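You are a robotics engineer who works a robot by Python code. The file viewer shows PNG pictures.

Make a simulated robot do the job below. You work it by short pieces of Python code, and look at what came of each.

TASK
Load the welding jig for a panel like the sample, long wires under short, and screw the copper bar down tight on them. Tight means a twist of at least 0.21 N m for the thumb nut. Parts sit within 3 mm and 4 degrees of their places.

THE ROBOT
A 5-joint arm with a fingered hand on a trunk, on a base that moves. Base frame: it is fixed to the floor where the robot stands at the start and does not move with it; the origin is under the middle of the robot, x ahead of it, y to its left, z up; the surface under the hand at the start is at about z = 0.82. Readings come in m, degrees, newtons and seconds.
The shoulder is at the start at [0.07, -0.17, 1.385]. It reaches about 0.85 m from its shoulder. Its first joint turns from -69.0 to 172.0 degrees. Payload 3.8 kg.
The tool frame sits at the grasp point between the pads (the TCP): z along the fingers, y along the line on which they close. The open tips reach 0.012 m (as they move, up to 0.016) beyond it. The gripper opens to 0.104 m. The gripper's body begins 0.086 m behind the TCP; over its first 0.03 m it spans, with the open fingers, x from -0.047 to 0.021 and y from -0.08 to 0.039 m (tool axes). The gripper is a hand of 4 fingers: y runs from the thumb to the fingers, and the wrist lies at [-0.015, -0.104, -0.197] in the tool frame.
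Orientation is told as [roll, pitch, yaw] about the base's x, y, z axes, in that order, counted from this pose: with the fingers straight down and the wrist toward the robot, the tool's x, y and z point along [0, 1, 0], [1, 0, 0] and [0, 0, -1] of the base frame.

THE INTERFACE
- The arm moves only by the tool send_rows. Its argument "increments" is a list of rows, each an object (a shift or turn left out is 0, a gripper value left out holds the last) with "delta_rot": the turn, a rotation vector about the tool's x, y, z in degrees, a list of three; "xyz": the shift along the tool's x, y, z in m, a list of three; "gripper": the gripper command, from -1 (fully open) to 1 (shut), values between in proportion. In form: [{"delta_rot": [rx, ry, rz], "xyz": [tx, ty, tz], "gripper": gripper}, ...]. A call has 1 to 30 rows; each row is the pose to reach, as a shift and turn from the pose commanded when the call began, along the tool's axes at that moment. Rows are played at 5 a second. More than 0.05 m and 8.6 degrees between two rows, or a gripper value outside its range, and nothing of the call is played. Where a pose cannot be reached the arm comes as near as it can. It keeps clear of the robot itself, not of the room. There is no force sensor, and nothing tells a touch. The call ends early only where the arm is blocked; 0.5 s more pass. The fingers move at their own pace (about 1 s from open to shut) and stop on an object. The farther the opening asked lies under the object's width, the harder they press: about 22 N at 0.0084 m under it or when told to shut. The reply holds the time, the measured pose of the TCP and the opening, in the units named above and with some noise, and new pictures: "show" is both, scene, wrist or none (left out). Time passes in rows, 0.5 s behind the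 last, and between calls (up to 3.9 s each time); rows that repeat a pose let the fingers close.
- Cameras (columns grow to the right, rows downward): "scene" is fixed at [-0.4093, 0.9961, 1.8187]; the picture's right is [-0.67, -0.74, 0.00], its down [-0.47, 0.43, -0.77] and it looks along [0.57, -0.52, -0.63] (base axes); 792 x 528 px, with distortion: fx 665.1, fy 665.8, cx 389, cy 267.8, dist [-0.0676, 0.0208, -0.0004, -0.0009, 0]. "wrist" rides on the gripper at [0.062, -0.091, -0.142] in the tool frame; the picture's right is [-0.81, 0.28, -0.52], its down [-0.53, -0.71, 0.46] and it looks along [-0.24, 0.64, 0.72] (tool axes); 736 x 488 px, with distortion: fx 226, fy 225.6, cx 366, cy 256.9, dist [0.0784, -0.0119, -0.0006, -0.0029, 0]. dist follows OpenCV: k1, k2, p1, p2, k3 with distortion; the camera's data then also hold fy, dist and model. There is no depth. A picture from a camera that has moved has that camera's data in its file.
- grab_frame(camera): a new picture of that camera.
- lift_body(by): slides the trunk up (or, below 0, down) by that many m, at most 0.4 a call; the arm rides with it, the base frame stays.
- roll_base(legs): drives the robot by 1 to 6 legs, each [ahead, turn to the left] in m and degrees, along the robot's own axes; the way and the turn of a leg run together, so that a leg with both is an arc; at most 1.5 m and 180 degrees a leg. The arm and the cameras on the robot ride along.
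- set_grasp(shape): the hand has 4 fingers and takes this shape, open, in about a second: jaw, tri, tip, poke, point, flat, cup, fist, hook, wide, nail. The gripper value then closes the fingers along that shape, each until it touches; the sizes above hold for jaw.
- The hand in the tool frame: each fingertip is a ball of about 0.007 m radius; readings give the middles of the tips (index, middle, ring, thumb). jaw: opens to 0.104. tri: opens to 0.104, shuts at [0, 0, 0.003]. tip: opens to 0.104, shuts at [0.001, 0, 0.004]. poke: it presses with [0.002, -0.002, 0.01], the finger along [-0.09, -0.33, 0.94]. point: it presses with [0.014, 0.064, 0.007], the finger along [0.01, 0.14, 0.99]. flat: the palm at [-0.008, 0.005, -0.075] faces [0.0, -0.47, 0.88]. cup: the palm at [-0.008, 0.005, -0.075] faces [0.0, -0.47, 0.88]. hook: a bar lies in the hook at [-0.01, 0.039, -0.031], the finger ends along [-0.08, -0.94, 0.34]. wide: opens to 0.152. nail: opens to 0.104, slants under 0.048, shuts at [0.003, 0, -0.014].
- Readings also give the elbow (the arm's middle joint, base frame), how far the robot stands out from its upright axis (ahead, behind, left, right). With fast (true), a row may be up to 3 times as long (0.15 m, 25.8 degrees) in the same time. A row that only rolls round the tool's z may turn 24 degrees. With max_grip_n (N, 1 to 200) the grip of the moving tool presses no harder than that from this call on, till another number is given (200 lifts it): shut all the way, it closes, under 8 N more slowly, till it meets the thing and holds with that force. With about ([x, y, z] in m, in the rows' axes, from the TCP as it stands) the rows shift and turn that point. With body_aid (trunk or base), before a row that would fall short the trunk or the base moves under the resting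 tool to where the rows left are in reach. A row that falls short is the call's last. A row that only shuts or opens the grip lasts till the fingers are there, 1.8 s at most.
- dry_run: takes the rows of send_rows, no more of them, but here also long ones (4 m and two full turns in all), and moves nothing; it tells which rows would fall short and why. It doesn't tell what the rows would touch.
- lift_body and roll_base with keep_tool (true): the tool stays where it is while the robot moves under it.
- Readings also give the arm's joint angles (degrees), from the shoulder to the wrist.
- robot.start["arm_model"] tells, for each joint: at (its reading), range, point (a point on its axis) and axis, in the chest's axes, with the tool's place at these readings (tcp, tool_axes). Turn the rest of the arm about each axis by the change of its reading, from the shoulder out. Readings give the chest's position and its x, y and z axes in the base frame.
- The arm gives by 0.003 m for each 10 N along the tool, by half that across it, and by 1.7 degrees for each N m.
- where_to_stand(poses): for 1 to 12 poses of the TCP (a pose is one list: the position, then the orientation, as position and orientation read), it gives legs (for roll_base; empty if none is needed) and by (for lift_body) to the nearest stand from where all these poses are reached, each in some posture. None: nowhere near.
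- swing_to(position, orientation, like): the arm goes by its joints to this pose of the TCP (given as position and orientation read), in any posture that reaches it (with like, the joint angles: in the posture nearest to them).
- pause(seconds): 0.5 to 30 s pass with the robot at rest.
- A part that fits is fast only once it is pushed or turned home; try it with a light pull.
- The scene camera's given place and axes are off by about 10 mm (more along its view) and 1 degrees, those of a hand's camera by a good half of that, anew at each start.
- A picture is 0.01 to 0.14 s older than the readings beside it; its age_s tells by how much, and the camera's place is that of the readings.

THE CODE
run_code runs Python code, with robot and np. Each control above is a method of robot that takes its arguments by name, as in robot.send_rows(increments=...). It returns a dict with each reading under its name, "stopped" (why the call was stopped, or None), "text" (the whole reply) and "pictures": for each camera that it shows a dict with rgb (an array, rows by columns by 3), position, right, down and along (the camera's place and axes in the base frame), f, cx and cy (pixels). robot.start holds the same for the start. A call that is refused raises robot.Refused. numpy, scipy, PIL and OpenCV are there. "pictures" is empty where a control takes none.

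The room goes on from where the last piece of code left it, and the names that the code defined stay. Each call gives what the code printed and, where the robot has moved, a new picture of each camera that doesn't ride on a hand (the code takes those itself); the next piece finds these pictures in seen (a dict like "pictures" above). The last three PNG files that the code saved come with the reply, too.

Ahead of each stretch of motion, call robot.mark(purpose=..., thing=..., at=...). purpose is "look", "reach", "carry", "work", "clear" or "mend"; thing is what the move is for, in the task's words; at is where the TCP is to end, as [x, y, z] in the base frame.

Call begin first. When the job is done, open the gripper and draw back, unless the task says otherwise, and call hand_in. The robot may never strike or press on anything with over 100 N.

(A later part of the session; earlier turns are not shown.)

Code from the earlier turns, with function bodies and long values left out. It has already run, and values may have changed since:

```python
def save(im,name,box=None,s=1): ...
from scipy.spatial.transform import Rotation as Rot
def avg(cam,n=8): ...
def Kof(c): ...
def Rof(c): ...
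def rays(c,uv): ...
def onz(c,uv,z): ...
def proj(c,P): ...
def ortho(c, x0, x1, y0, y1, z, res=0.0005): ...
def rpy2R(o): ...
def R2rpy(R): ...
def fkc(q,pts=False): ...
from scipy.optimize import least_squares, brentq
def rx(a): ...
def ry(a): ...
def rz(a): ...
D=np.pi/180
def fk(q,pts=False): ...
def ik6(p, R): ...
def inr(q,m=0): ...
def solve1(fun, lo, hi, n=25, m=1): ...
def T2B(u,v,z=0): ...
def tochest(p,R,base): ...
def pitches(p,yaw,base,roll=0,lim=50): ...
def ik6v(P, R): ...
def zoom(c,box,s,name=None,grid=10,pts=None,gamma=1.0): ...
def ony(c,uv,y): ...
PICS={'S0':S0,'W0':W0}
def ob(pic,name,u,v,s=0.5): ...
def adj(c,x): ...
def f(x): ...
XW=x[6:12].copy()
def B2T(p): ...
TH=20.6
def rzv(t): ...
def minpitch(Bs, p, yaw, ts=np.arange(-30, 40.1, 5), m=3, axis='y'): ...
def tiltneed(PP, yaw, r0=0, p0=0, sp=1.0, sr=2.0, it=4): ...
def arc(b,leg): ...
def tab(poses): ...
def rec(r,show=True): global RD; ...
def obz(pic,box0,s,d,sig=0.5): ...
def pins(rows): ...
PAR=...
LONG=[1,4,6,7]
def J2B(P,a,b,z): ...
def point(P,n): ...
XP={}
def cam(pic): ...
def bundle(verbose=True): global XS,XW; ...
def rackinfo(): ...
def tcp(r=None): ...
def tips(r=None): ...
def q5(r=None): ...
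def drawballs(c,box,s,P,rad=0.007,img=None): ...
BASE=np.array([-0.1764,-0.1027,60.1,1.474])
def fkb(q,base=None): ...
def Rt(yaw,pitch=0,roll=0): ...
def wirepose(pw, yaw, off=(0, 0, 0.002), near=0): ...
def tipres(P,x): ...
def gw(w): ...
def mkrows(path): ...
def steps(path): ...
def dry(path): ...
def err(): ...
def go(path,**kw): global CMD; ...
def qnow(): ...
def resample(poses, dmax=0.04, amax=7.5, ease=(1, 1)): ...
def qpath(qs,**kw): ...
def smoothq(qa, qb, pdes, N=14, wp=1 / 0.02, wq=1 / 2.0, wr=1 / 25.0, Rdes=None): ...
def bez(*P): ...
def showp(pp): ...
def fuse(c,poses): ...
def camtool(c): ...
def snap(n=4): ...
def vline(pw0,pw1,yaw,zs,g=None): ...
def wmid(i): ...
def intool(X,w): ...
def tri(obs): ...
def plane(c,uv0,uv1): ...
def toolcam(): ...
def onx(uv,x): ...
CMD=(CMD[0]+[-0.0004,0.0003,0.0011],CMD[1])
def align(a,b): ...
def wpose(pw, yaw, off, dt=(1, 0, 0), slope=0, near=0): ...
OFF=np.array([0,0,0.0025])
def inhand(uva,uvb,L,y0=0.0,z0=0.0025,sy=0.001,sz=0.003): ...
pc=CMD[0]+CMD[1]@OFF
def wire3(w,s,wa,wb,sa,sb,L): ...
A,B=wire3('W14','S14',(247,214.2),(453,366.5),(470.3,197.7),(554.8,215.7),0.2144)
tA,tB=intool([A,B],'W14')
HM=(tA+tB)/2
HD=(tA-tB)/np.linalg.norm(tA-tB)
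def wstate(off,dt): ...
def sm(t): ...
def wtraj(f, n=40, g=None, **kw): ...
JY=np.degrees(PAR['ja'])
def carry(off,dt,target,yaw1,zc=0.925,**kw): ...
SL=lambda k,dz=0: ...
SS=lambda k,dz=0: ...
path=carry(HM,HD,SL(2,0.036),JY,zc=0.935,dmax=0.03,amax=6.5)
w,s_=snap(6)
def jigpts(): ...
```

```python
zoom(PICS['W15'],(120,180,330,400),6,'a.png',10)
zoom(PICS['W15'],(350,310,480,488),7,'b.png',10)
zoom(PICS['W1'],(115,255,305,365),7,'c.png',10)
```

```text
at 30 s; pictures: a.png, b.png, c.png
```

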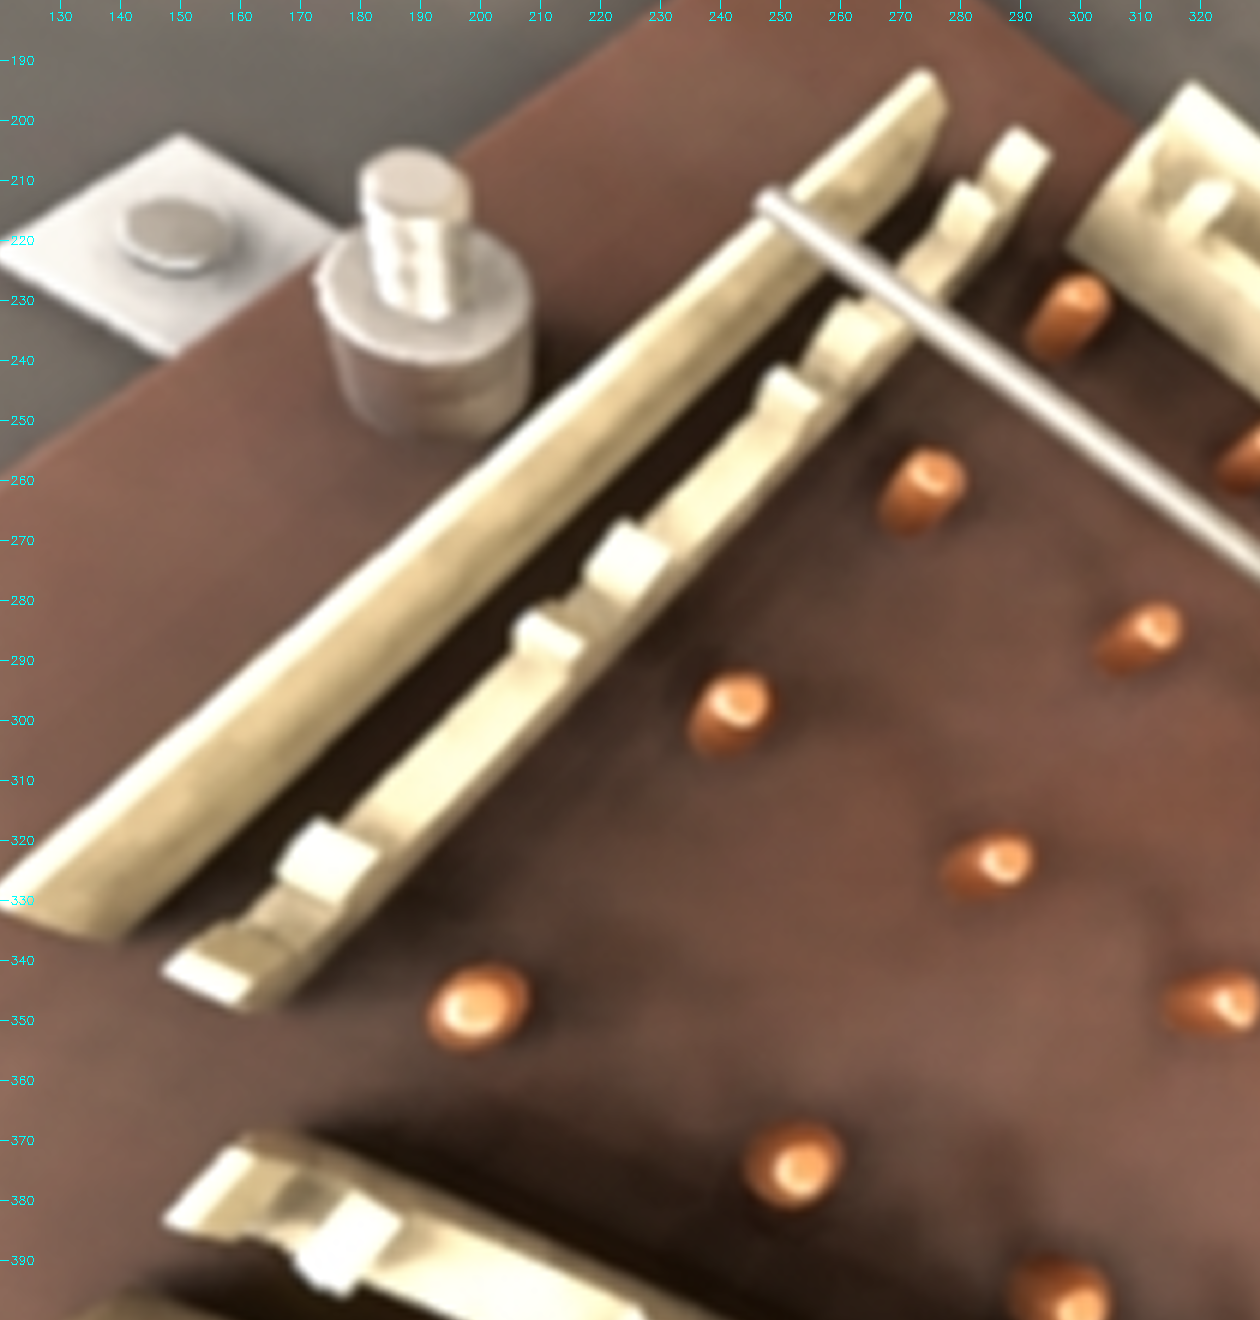

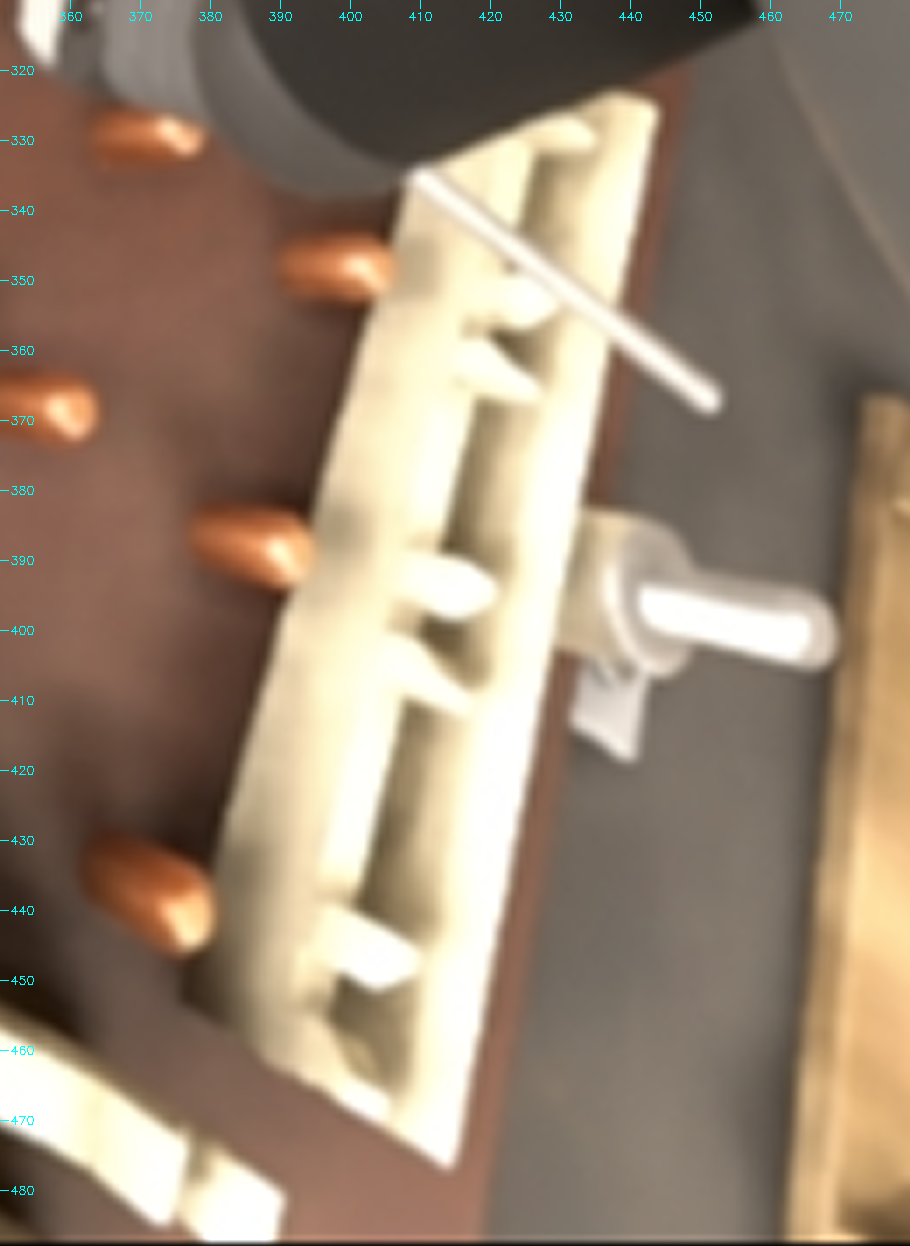

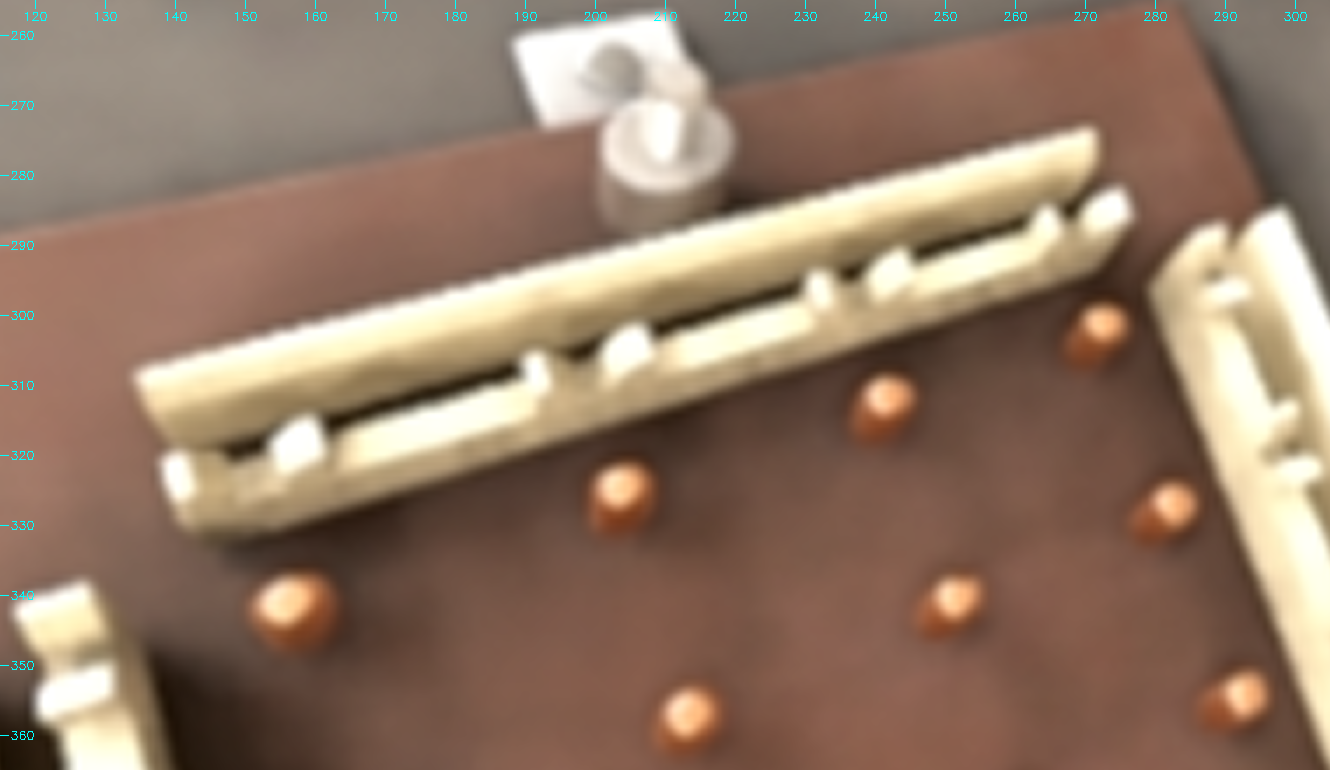

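```python
obz('W15',(120,180),6,dict(p34=(1082,295),p24=(936,470),p14=(742,703),p04=(475,1010),p23=(1159,627),p13=(1005,861),p03=(802,1167),st1=(413,180),k1=(425,292)),0.4)
obz('W15',(130,110),3.2,dict(p12=(627,759),p02=(542,927),p11=(737,829),p01=(672,996),p22=(692,632),p33=(651,459),c11=(412,160)),0.6)
obz('W15',(350,310),7,dict(p10=(290,565),p00=(187,922),p20=(378,272),p21=(183,138),st0=(812,630),k0=(652,597)),0.7)
bundle(); JY=np.degrees(PAR['ja'])
def B2J(p):
    t=B2T(p)-[PAR['ju'],PAR['jv'],0]; return t@rz(PAR['ja'])
for n,a,b in [('s0 L',(207,980),(177,476)),('s1 L',(550,630),(537,372)),('s1 R',(646,540),(643,342)),('s2 L',(795,388),(820,286)),('s3 R',(1032,145),(1118,203)),('near comb',(208,1185),(52,596)),('stop',(925,72),(1095,131)),('far stop',(1192,84),(1283,208))]:
    X=tri([(cam('W15'),(120+a[0]/6,180+a[1]/6),1),(cam('W1'),(115+b[0]/7,255+b[1]/7),1)]); print(n,B2J(X),proj(cam('W15'),X)-(120+a[0]/6,180+a[1]/6))
A,B=wire3('W15','S15',(120+762/6,180+200/6),(350+716/7,310+404/7),(400+443/9,215+660/9),(400+786/9,215+183/9),0.2144)
print(B2J(A),B2J(B),B2J(SL(2)))
```

```text
cost 60.8 443 XS [-0.0018 -0.0105  0.0131] [-0.1721 -0.6669 -0.0694] 
XW [ 0.0006 -0.0044 -0.0078] [-0.3922 -0.0051 -0.2451] sd [0.0006 0.0007 0.0008] [0.1299 0.1114 0.0956]
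{'zt': (0.8207, 0.0012), 'zw': (0.8467, 0.0009), 'ju': (0.3386, 0.0005), 'jv': (-0.0422, 0.0005), 'ja': (-0.0059, 0.0023), 'pu': (0.0383, 0.0001), 'pv': (0.0381, 0.0001), 'zp': (0.8506, 0.001), 'zpl': (0.8307, 0.0013), 'zk': (0.859, 0.0011), 'zst': (0.8853, 0.0011), 'sd': (0.1301, 0.0005), 'zn': (0.8387, 0.0014), 'zb': (0.8325, 0.0012)}
S0 rms 0.3   []
W0 rms 0.34 [ 0.3 -0.1  0. ] [0.03 0.01 0.04] []
W1 rms 0.28 [ 0.1  0.3 -0.3] [-0.05 -0.01 -0.01] []
W15 rms 0.39 [-0.2  0.1  0. ] [ 0.01 -0.   -0.01] []
W2 rms 0.32 [ 0.3 -0.1  0.2] [ 0.    0.04 -0.01] []
W3 rms 0.32 [-0.3  0.6 -0.3] [-0.06 -0.03 -0.01] []
s0 L [-0.0636  0.0945  0.8662] [[ 0.3101 -0.4388]]
s1 L [-0.0252  0.0955  0.8636] [[-0.0052  0.1983]]
s1 R [-0.0122  0.0951  0.8643] [[-0.0057 -0.0576]]
s2 L [0.0123 0.0953 0.8656] [[-0.122  -0.4778]]
s3 R [0.0629 0.095  0.8658] [[-0.0566 -0.1484]]
near comb [-0.0757  0.0824  0.8704] [[ 0.0694 -0.0783]]
stop [0.0665 0.1132 0.8582] [[-0.1191 -0.249 ]]
far stop [0.0939 0.0844 0.8632] [[-0.1305 -0.3839]]
world [0.359  0.0658 0.8869] [ 0.3552 -0.1485  0.8862] tool mid [ 0.0015 -0.0005  0.0016] yaw,slope in hand [ 3.6 -4.7]
[0.0197 0.1082 0.8869] [ 0.0172 -0.1062  0.8862] [0.0191 0.     0.8526]
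at 30 s; pictures: none, as the robot has not moved
```

```python
def lower_to(off,dt,measured_mid,target,dyaw=0,dslope=0,fr=(0.15,0.42,0.68,0.86,0.96,1.0)):
    pw,y0,s0=wstate(off,dt); dlt=np.array(target)-np.array(measured_mid); out=[]; near=R2rpy(rz(-TH*D)@CMD[1])[1]
    for t in fr:
        h=min(1,2.2*t); s=wpose(pw+dlt*[h,h,t],y0+dyaw*h,off,dt,s0+dslope*h,near=near); out.append((s[0],s[1],None))
    return out
path=lower_to(HM,HD,(A+B)/2,SL(2,0.0055),dyaw=0.4)
go(path)
w,s_=snap(4)
zoom(PICS[w],(130,110,530,488),3.2,'a.png',20,proj(cam(w),jigpts())); zoom(PICS[s_],(400,215,550,345),9,'b.png',10)
```

```text
stopped: None | t 31.7 pos [0.3515, 0.0847, 0.8593] ori [-4.1, 8.4, 23.9] w 0.0014 q [-1.0, 20.8, 0.0, 78.3, 0.0, -56.8, 38.7] base [-0.1757, -0.1022, 60.3] chest [-0.1763, -0.1026, 1.4753]
  off (mm) [ 0.3 -0.2 -2.1] deg [-0.03  0.08  0.05] tips [[0.0073, 0.0071, 0.0039], [-0.0088, 0.0072, 0.0032], [-0.0253, -0.0047, -0.0645], [0.0006, -0.0077, 0.0031]]
   ["joints allow a turn about the tool's z of: [0.0, 0.0]"]
pictures 16
at 32 s; pictures: scene, a.png, b.png
```

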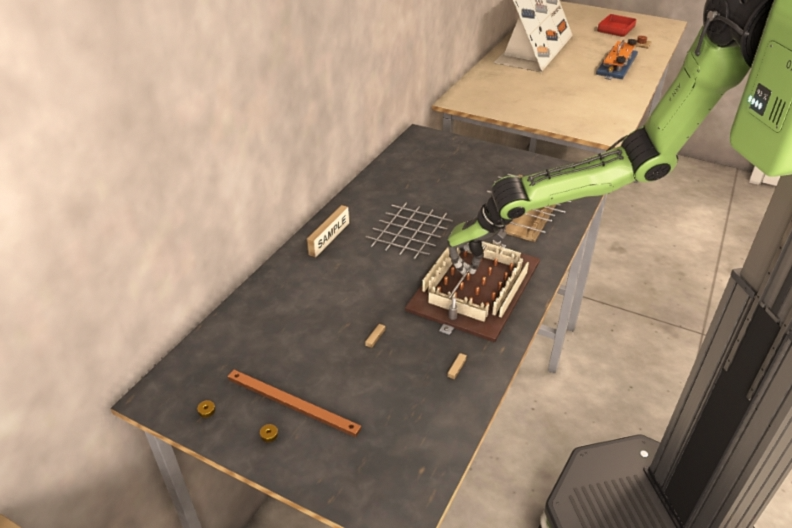

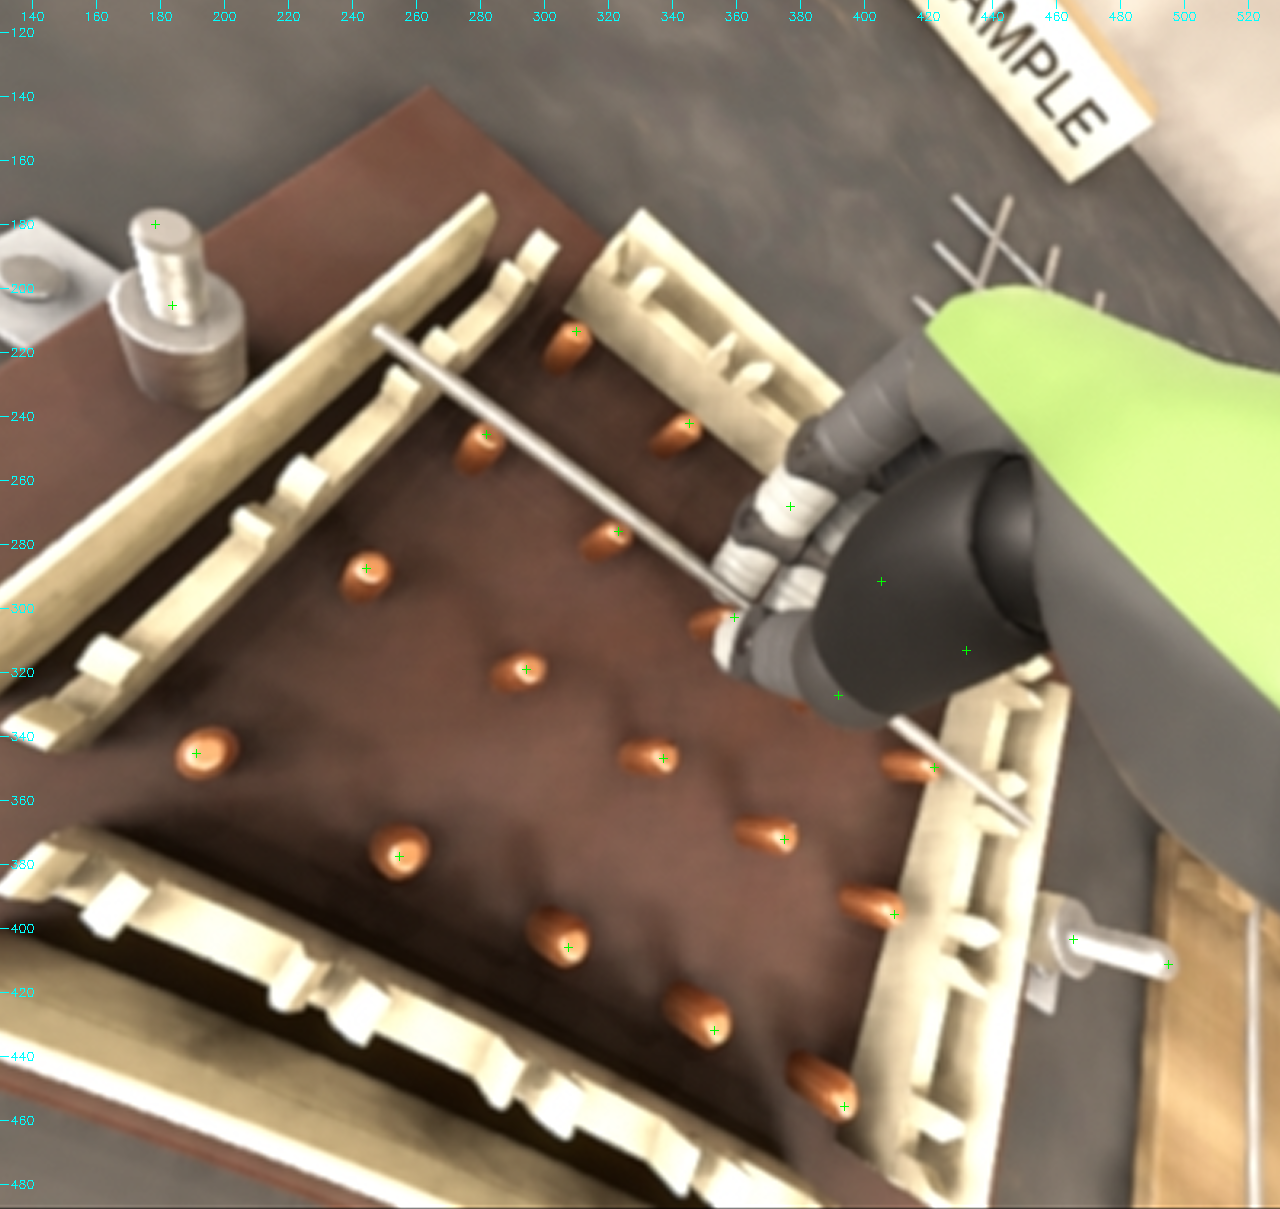

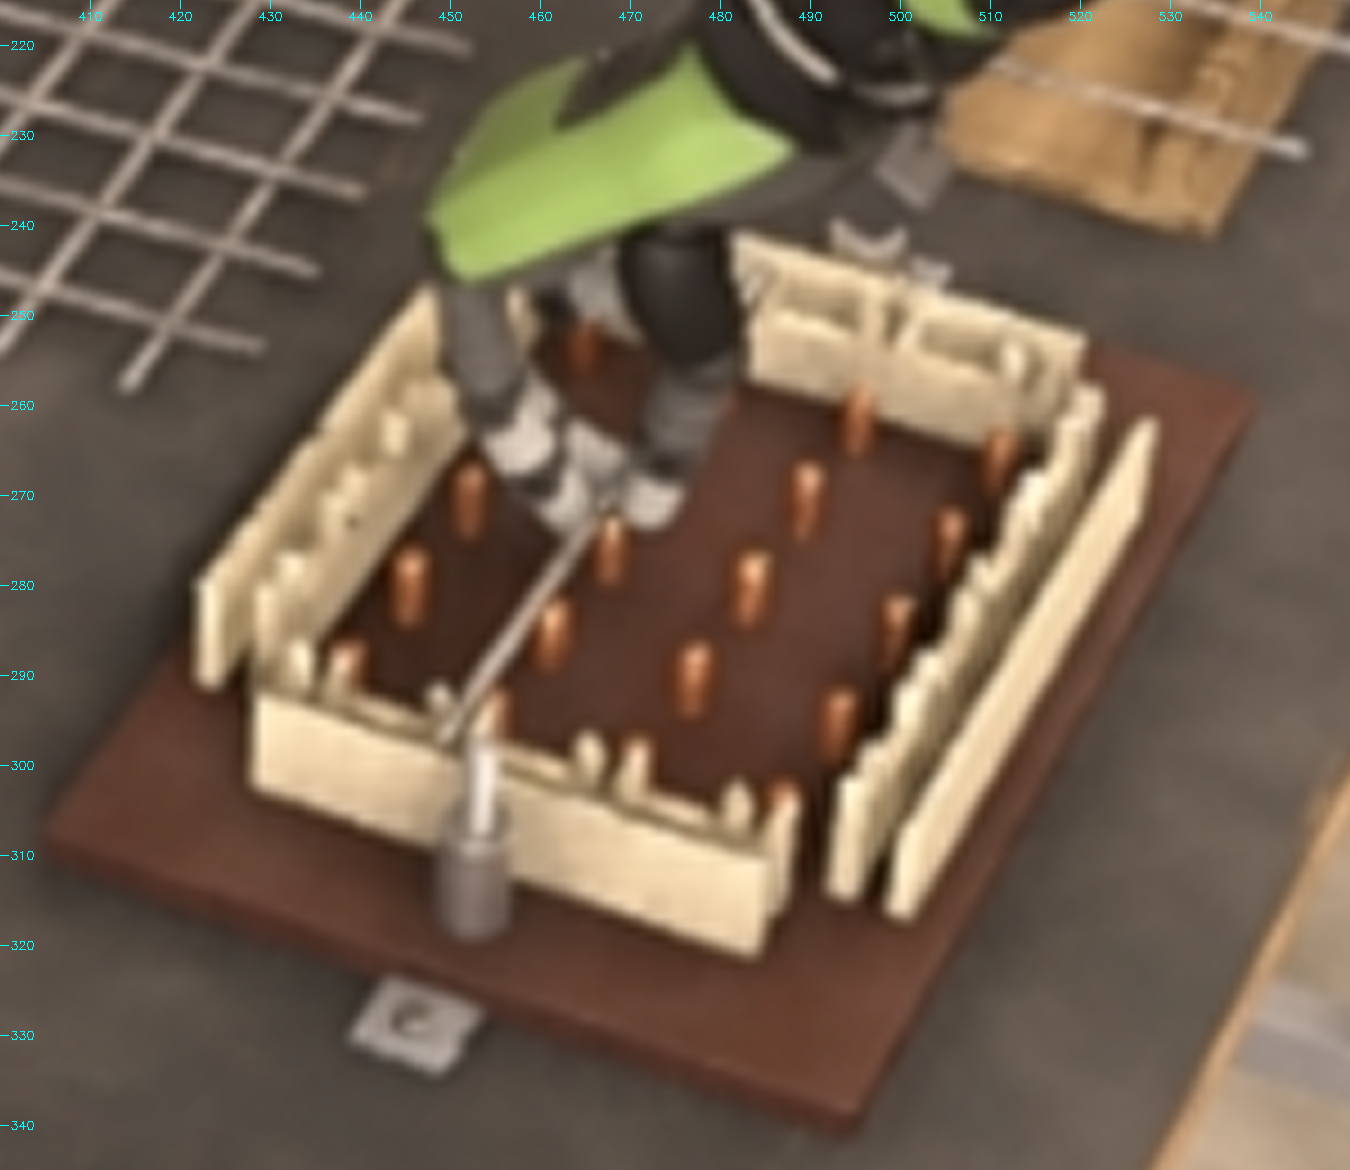

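```python
robot.mark(purpose='clear',thing='long wire',at=SL(2,0.04).tolist())
def rise(dzs,g=None):
    pw,y0,s0=wstate(np.zeros(3),np.array([1.,0,0])); near=R2rpy(rz(-TH*D)@CMD[1])[1]
    return [(s[0],s[1],g) for s in [wpose(pw+[0,0,dz],y0,np.zeros(3),slope=s0,near=near) for dz in dzs]]
go([(CMD[0],CMD[1],gw(0.0095))]+rise([0.004,0.014,0.028,0.036]))
w,s_=snap(4)
zoom(PICS[w],(130,110,530,488),3.2,'a.png',20,proj(cam(w),[SL(2)+T2B(0,0.107,0),SL(2)-T2B(0,0.107,0)])); zoom(PICS[s_],(400,215,550,345),9,'b.png',10)
```

```text
stopped: None | t 34.0 pos [0.3518, 0.0851, 0.8956] ori [-4.2, 6.3, 23.9] w 0.0096 q [-3.7, 22.7, 0.0, 87.5, 0.0, -61.8, 40.6] base [-0.1757, -0.1022, 60.3] chest [-0.1763, -0.1029, 1.4753]
  off (mm) [ 0.6  0.2 -1.8] deg [-0.15  0.06 -0.09] tips [[0.0088, 0.0108, 0.0041], [-0.009, 0.0127, 0.004], [-0.0249, -0.0073, -0.0568], [0.0009, -0.0119, 0.0029]]
   ["joints allow a turn about the tool's z of: [0.0, 0.0]"]
pictures 17
at 34 s; pictures: scene, a.png, b.png
```

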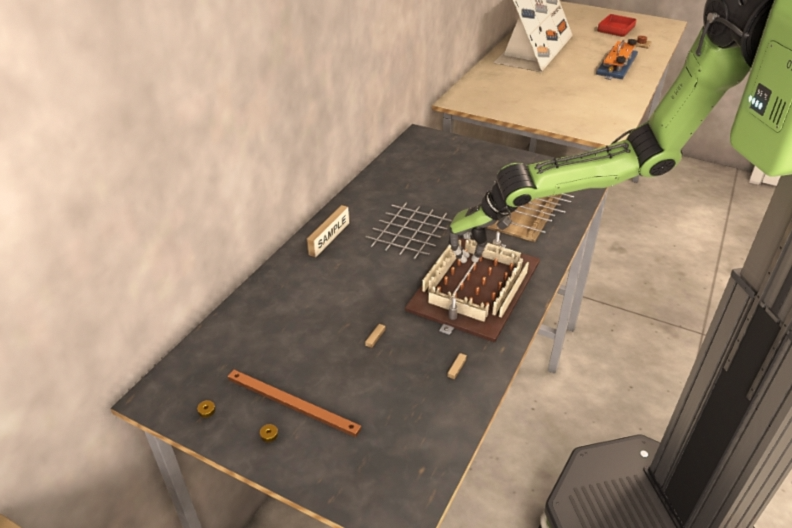

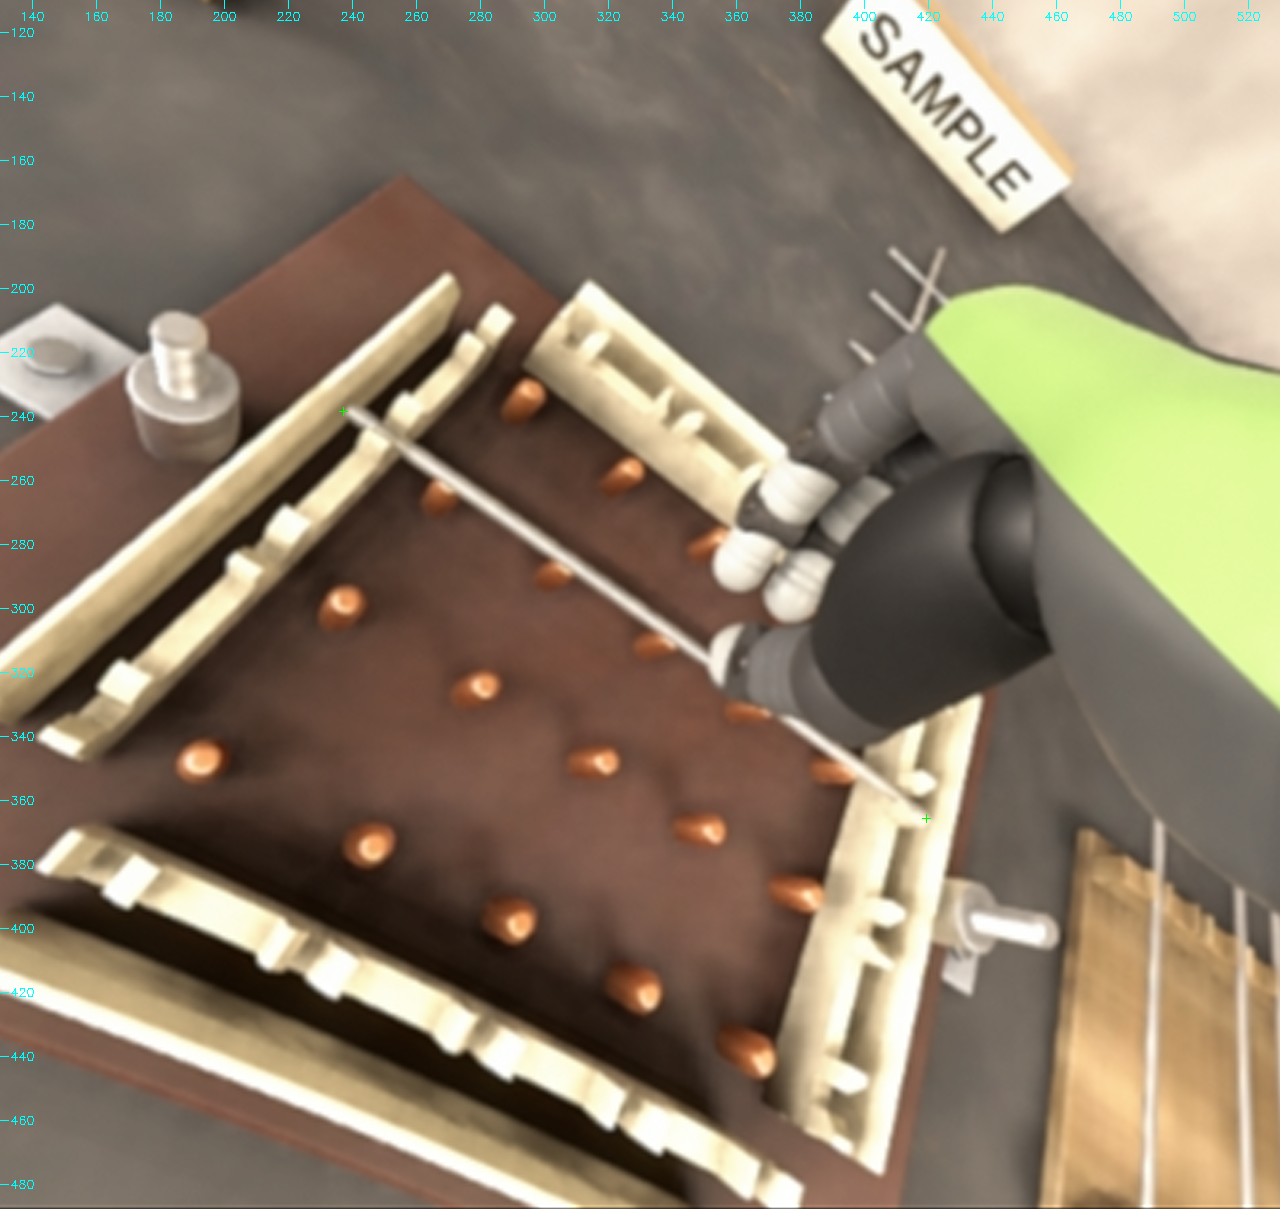

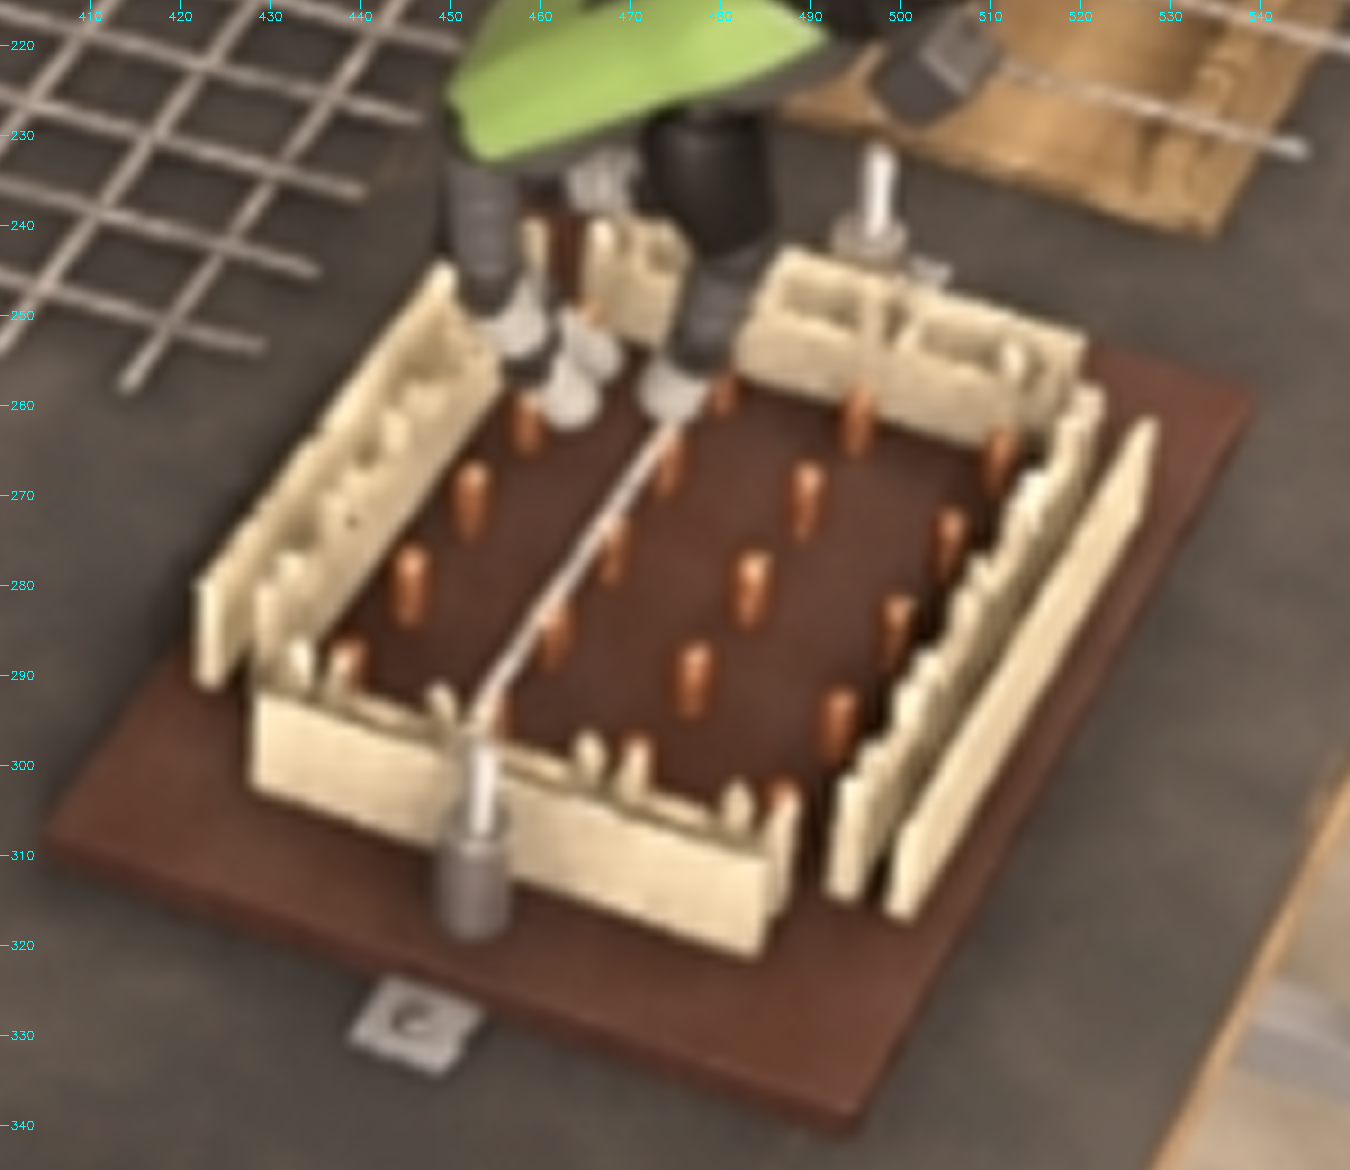

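```python
from scipy.ndimage import map_coordinates
def findend(c,E,dirv,search=3.0):
    # E: predicted 3D wire end; dirv: unit vector into the wire; returns pixel of the end or None
    g=c['rgb'].astype(float).min(2); e0=proj(c,E)[0]; e1=proj(c,E+dirv*0.015)[0]; t=(e1-e0); Lp=np.linalg.norm(t); t/=Lp; n=np.array([-t[1],t[0]])
    if not(8<e0[0]<g.shape[1]-8 and 8<e0[1]<g.shape[0]-8): return None
    hw=np.linalg.norm(proj(c,E+np.cross(dirv,(E-c['position'])/np.linalg.norm(E-c['position']))*0.002)[0]-e0)
    ns=np.arange(-search-hw-2,search+hw+2.01,0.25); ts=np.arange(4,max(Lp,9),1.0)
    P=e0+ts[:,None,None]*t+ns[None,:,None]*n; V=map_coordinates(g,[P[...,1],P[...,0]],order=1).mean(0)
    bg=np.median(np.r_[V[:6],V[-6:]]); pk=V.max()
    if pk-bg<35: return None
    wv=np.clip(V-(bg+0.3*(pk-bg)),0,None); wv=np.minimum(wv,0.35*(pk-bg)); off=(wv*ns).sum()/wv.sum()
    ts=np.arange(-7,8,0.1); P=e0+off*n+ts[:,None]*t; V=map_coordinates(g,[P[:,1],P[:,0]],order=1)
    hi=np.median(V[ts>4]); lo=np.median(V[ts<-5])
    if hi-lo<30: return None
    k=np.argmax(V>lo+0.5*(hi-lo)); return e0+off*n+(ts[k]+0.2)*t
INRACK=[0,2,3,4,5,6,7,8]
def rackfix(w,verbose=True):
    c=cam(w); X=[];U=[]
    for i in INRACK:
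        a,b=point(PAR,f'w{i}a'),point(PAR,f'w{i}b'); d=(b-a)/np.linalg.norm(b-a)
        for E,dv in ((a,d),(b,-d)):
            u0=proj(c,E)[0]
            if E is b and u0[1]<345: continue
            u=findend(c,E,dv)
            if u is not None: X.append(E);U.append(u)
    return refine(w,X,U,verbose)
def refine(w,X,U,verbose=True,sig=0.5):
    def f(x): return np.r_[((proj(adj(adj(PICS[w],x),XW),X)-U)/sig).ravel(),x[:3]/0.0008,x[3:]/(0.12*D)]
    XP[w]=least_squares(f,np.zeros(6),loss='soft_l1',f_scale=1.5,x_scale=0.001).x
    p,R=camtool(adj(PICS[w],XP[w])); e=p-CMD[0]; er=Rot.from_matrix(R@CMD[1].T).as_rotvec(degrees=True)
    if verbose: print('refined',len(X),'pts, res',np.abs(proj(cam(w),X)-U).max(1).round(1),'hand off (table mm)',(B2T(e)*1000).round(1),'deg',B2T(er).round(2))
    return e
OFF=np.array([0,0.0003,0.002])
def travel(target,yaw1,zc=0.93,g=None,**kw):
    pw,y0,s0=wstate(OFF,np.array([1.,0,0])); hz=(zc-0.125*(pw[2]+target[2]))/0.75
    b=bez(pw,[*pw[:2],hz],[*target[:2],hz],target)
    return wtraj(lambda t:(b(t),y0+(yaw1-y0)*sm(t),OFF,(1,0,0),s0*(1-sm(t))),g=g,**kw)
CMD=(CMD[0]+[0,0,-0.001],CMD[1]); BASE[3]-=0.001
RY=-90.1
def to_rack(i,pre=None):
    robot.mark(purpose='reach',thing='long wire' if i in LONG else 'short wire',at=wmid(i).tolist())
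    path=travel(wmid(i)+[0,0,0.024],RY,zc=0.925,g=gw(0.0095)); r=dry(path)
    assert 'would fall short' not in r
    go(path); w,s=snap(4); e=rackfix(w)
    zoom(PICS[w],(150,130,500,420),3.5,'a.png',20,proj(cam(w),[point(PAR,f'w{k}{x}') for k in INRACK for x in 'ab'])); return e
E=to_rack(4)
```

```text
15 rows, max step [0.0276 7.3612] every row is in reach
stopped: None | t 37.5 pos [0.4516, -0.2434, 0.8729] ori [-0.2, -11.8, -69.3] w 0.0096 q [-7.3, 39.1, 0.0, 57.5, 0.0, -80.6, 123.7] base [-0.1757, -0.1022, 60.3] chest [-0.1764, -0.1029, 1.4753]
  off (mm) [-0.2 -0.6  0.3] deg [-0.12  0.16  0.16] tips [[0.0088, 0.0108, 0.0041], [-0.009, 0.0127, 0.004], [-0.0249, -0.0073, -0.0568], [0.0009, -0.0119, 0.0029]]
   ["joints allow a turn about the tool's z of: [0.0, 0.0]"]
pictures 18
refined 11 pts, res [4.  1.5 1.9 0.3 0.4 0.3 0.5 0.2 0.6 0.3 0.2] hand off (table mm) [ 0.1 -0.4 -0.2] deg [-0.11  0.23 -0.03]
at 38 s; pictures: scene, a.png
```

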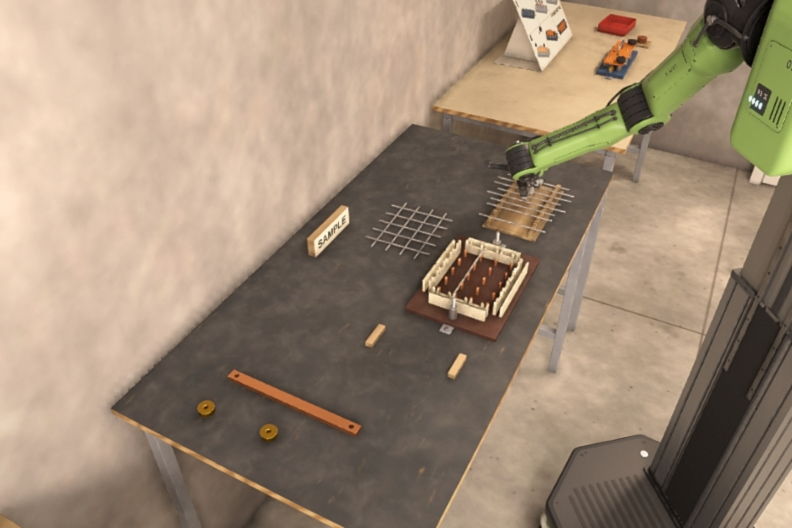

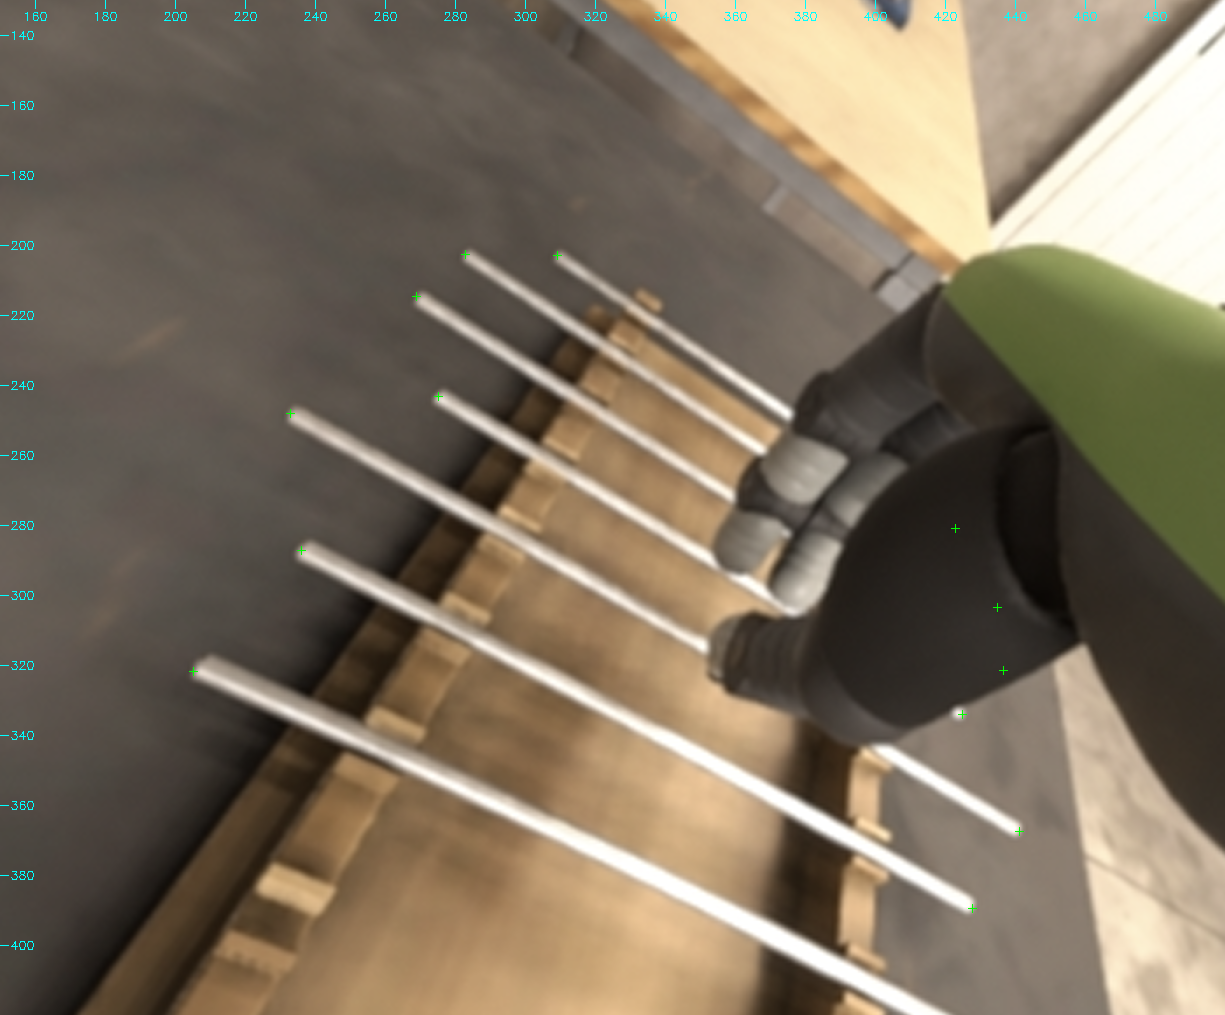

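```python
OFF=np.array([0,0.0003,0.0023])
def pick(i,e,shift=0.0,dz=0.0):
    G=wmid(i)-e+T2B(0,shift,dz); pw=CMD[0]+CMD[1]@OFF; path=[]
    for t in (0.3,0.65,0.9,1.0):
        h=min(1,2*t); s=wpose(pw+(G-pw)*[h,h,t],RY,OFF); path.append((s[0],s[1],None))
    path.append((s[0],s[1],None))
    path.append((s[0],s[1],gw(0.002)))
    path.append((s[0],s[1],None))
    go(path,max_grip_n=5)
    robot.mark(purpose='carry',thing='long wire' if i in LONG else 'short wire',at=np.array(DEST).tolist())
    go([(s[0],s[1],None) for s in [wpose(G+[0,0,z],RY,OFF) for z in (0.003,0.009,0.018,0.026)]])
    INRACK.remove(i)
    w,s=snap(4); rackfix(w)
    zoom(PICS[w],(180,150,500,420),4,'a.png',20); zoom(PICS[s],(465,150,595,245),9,'b.png',10,gamma=0.8)
    return w,s
DEST=SL(1,0.006)
w,s_=pick(4,E)
```

```text
stopped: None | t 39.7 pos [0.4507, -0.2428, 0.8488] ori [-0.2, -9.2, -69.5] w 0.0003 q [-4.1, 37.5, 0.0, 49.8, 0.0, -74.1, 122.5] base [-0.1757, -0.1022, 60.3] chest [-0.1762, -0.1024, 1.474]
  off (mm) [-0.8 -0.3 -0.3] deg [-0.08  0.18 -0.03] tips [[0.0092, 0.0066, 0.0039], [-0.0091, 0.0066, 0.0055], [-0.0247, -0.0073, -0.0591], [0.0, -0.0077, 0.003]]
   ["joints allow a turn about the tool's z of: [0.0, 0.0]"]
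stopped: None | t 41.0 pos [0.4527, -0.2429, 0.8743] ori [-0.1, -12.0, -69.5] w 0.0 q [-7.5, 39.2, 0.0, 58.0, 0.0, -81.1, 123.7] base [-0.1757, -0.1022, 60.3] chest [-0.1763, -0.1029, 1.4752]
  off (mm) [ 1.2 -0.5 -0.8] deg [-0.04  0.09 -0.02] tips [[0.008, 0.0075, 0.0045], [-0.0084, 0.0066, 0.0032], [-0.0251, -0.0048, -0.0637], [0.0, -0.0077, 0.003]]
   ["joints allow a turn about the tool's z of: [0.0, 0.0]"]
pictures 19
refined 8 pts, res [3.1 1.7 1.8 0.4 0.4 0.4 0.2 0.2] hand off (table mm) [ 0.2 -1.8 -1.2] deg [-0.08  0.24 -0.07]
at 41 s; pictures: scene, a.png, b.png
```

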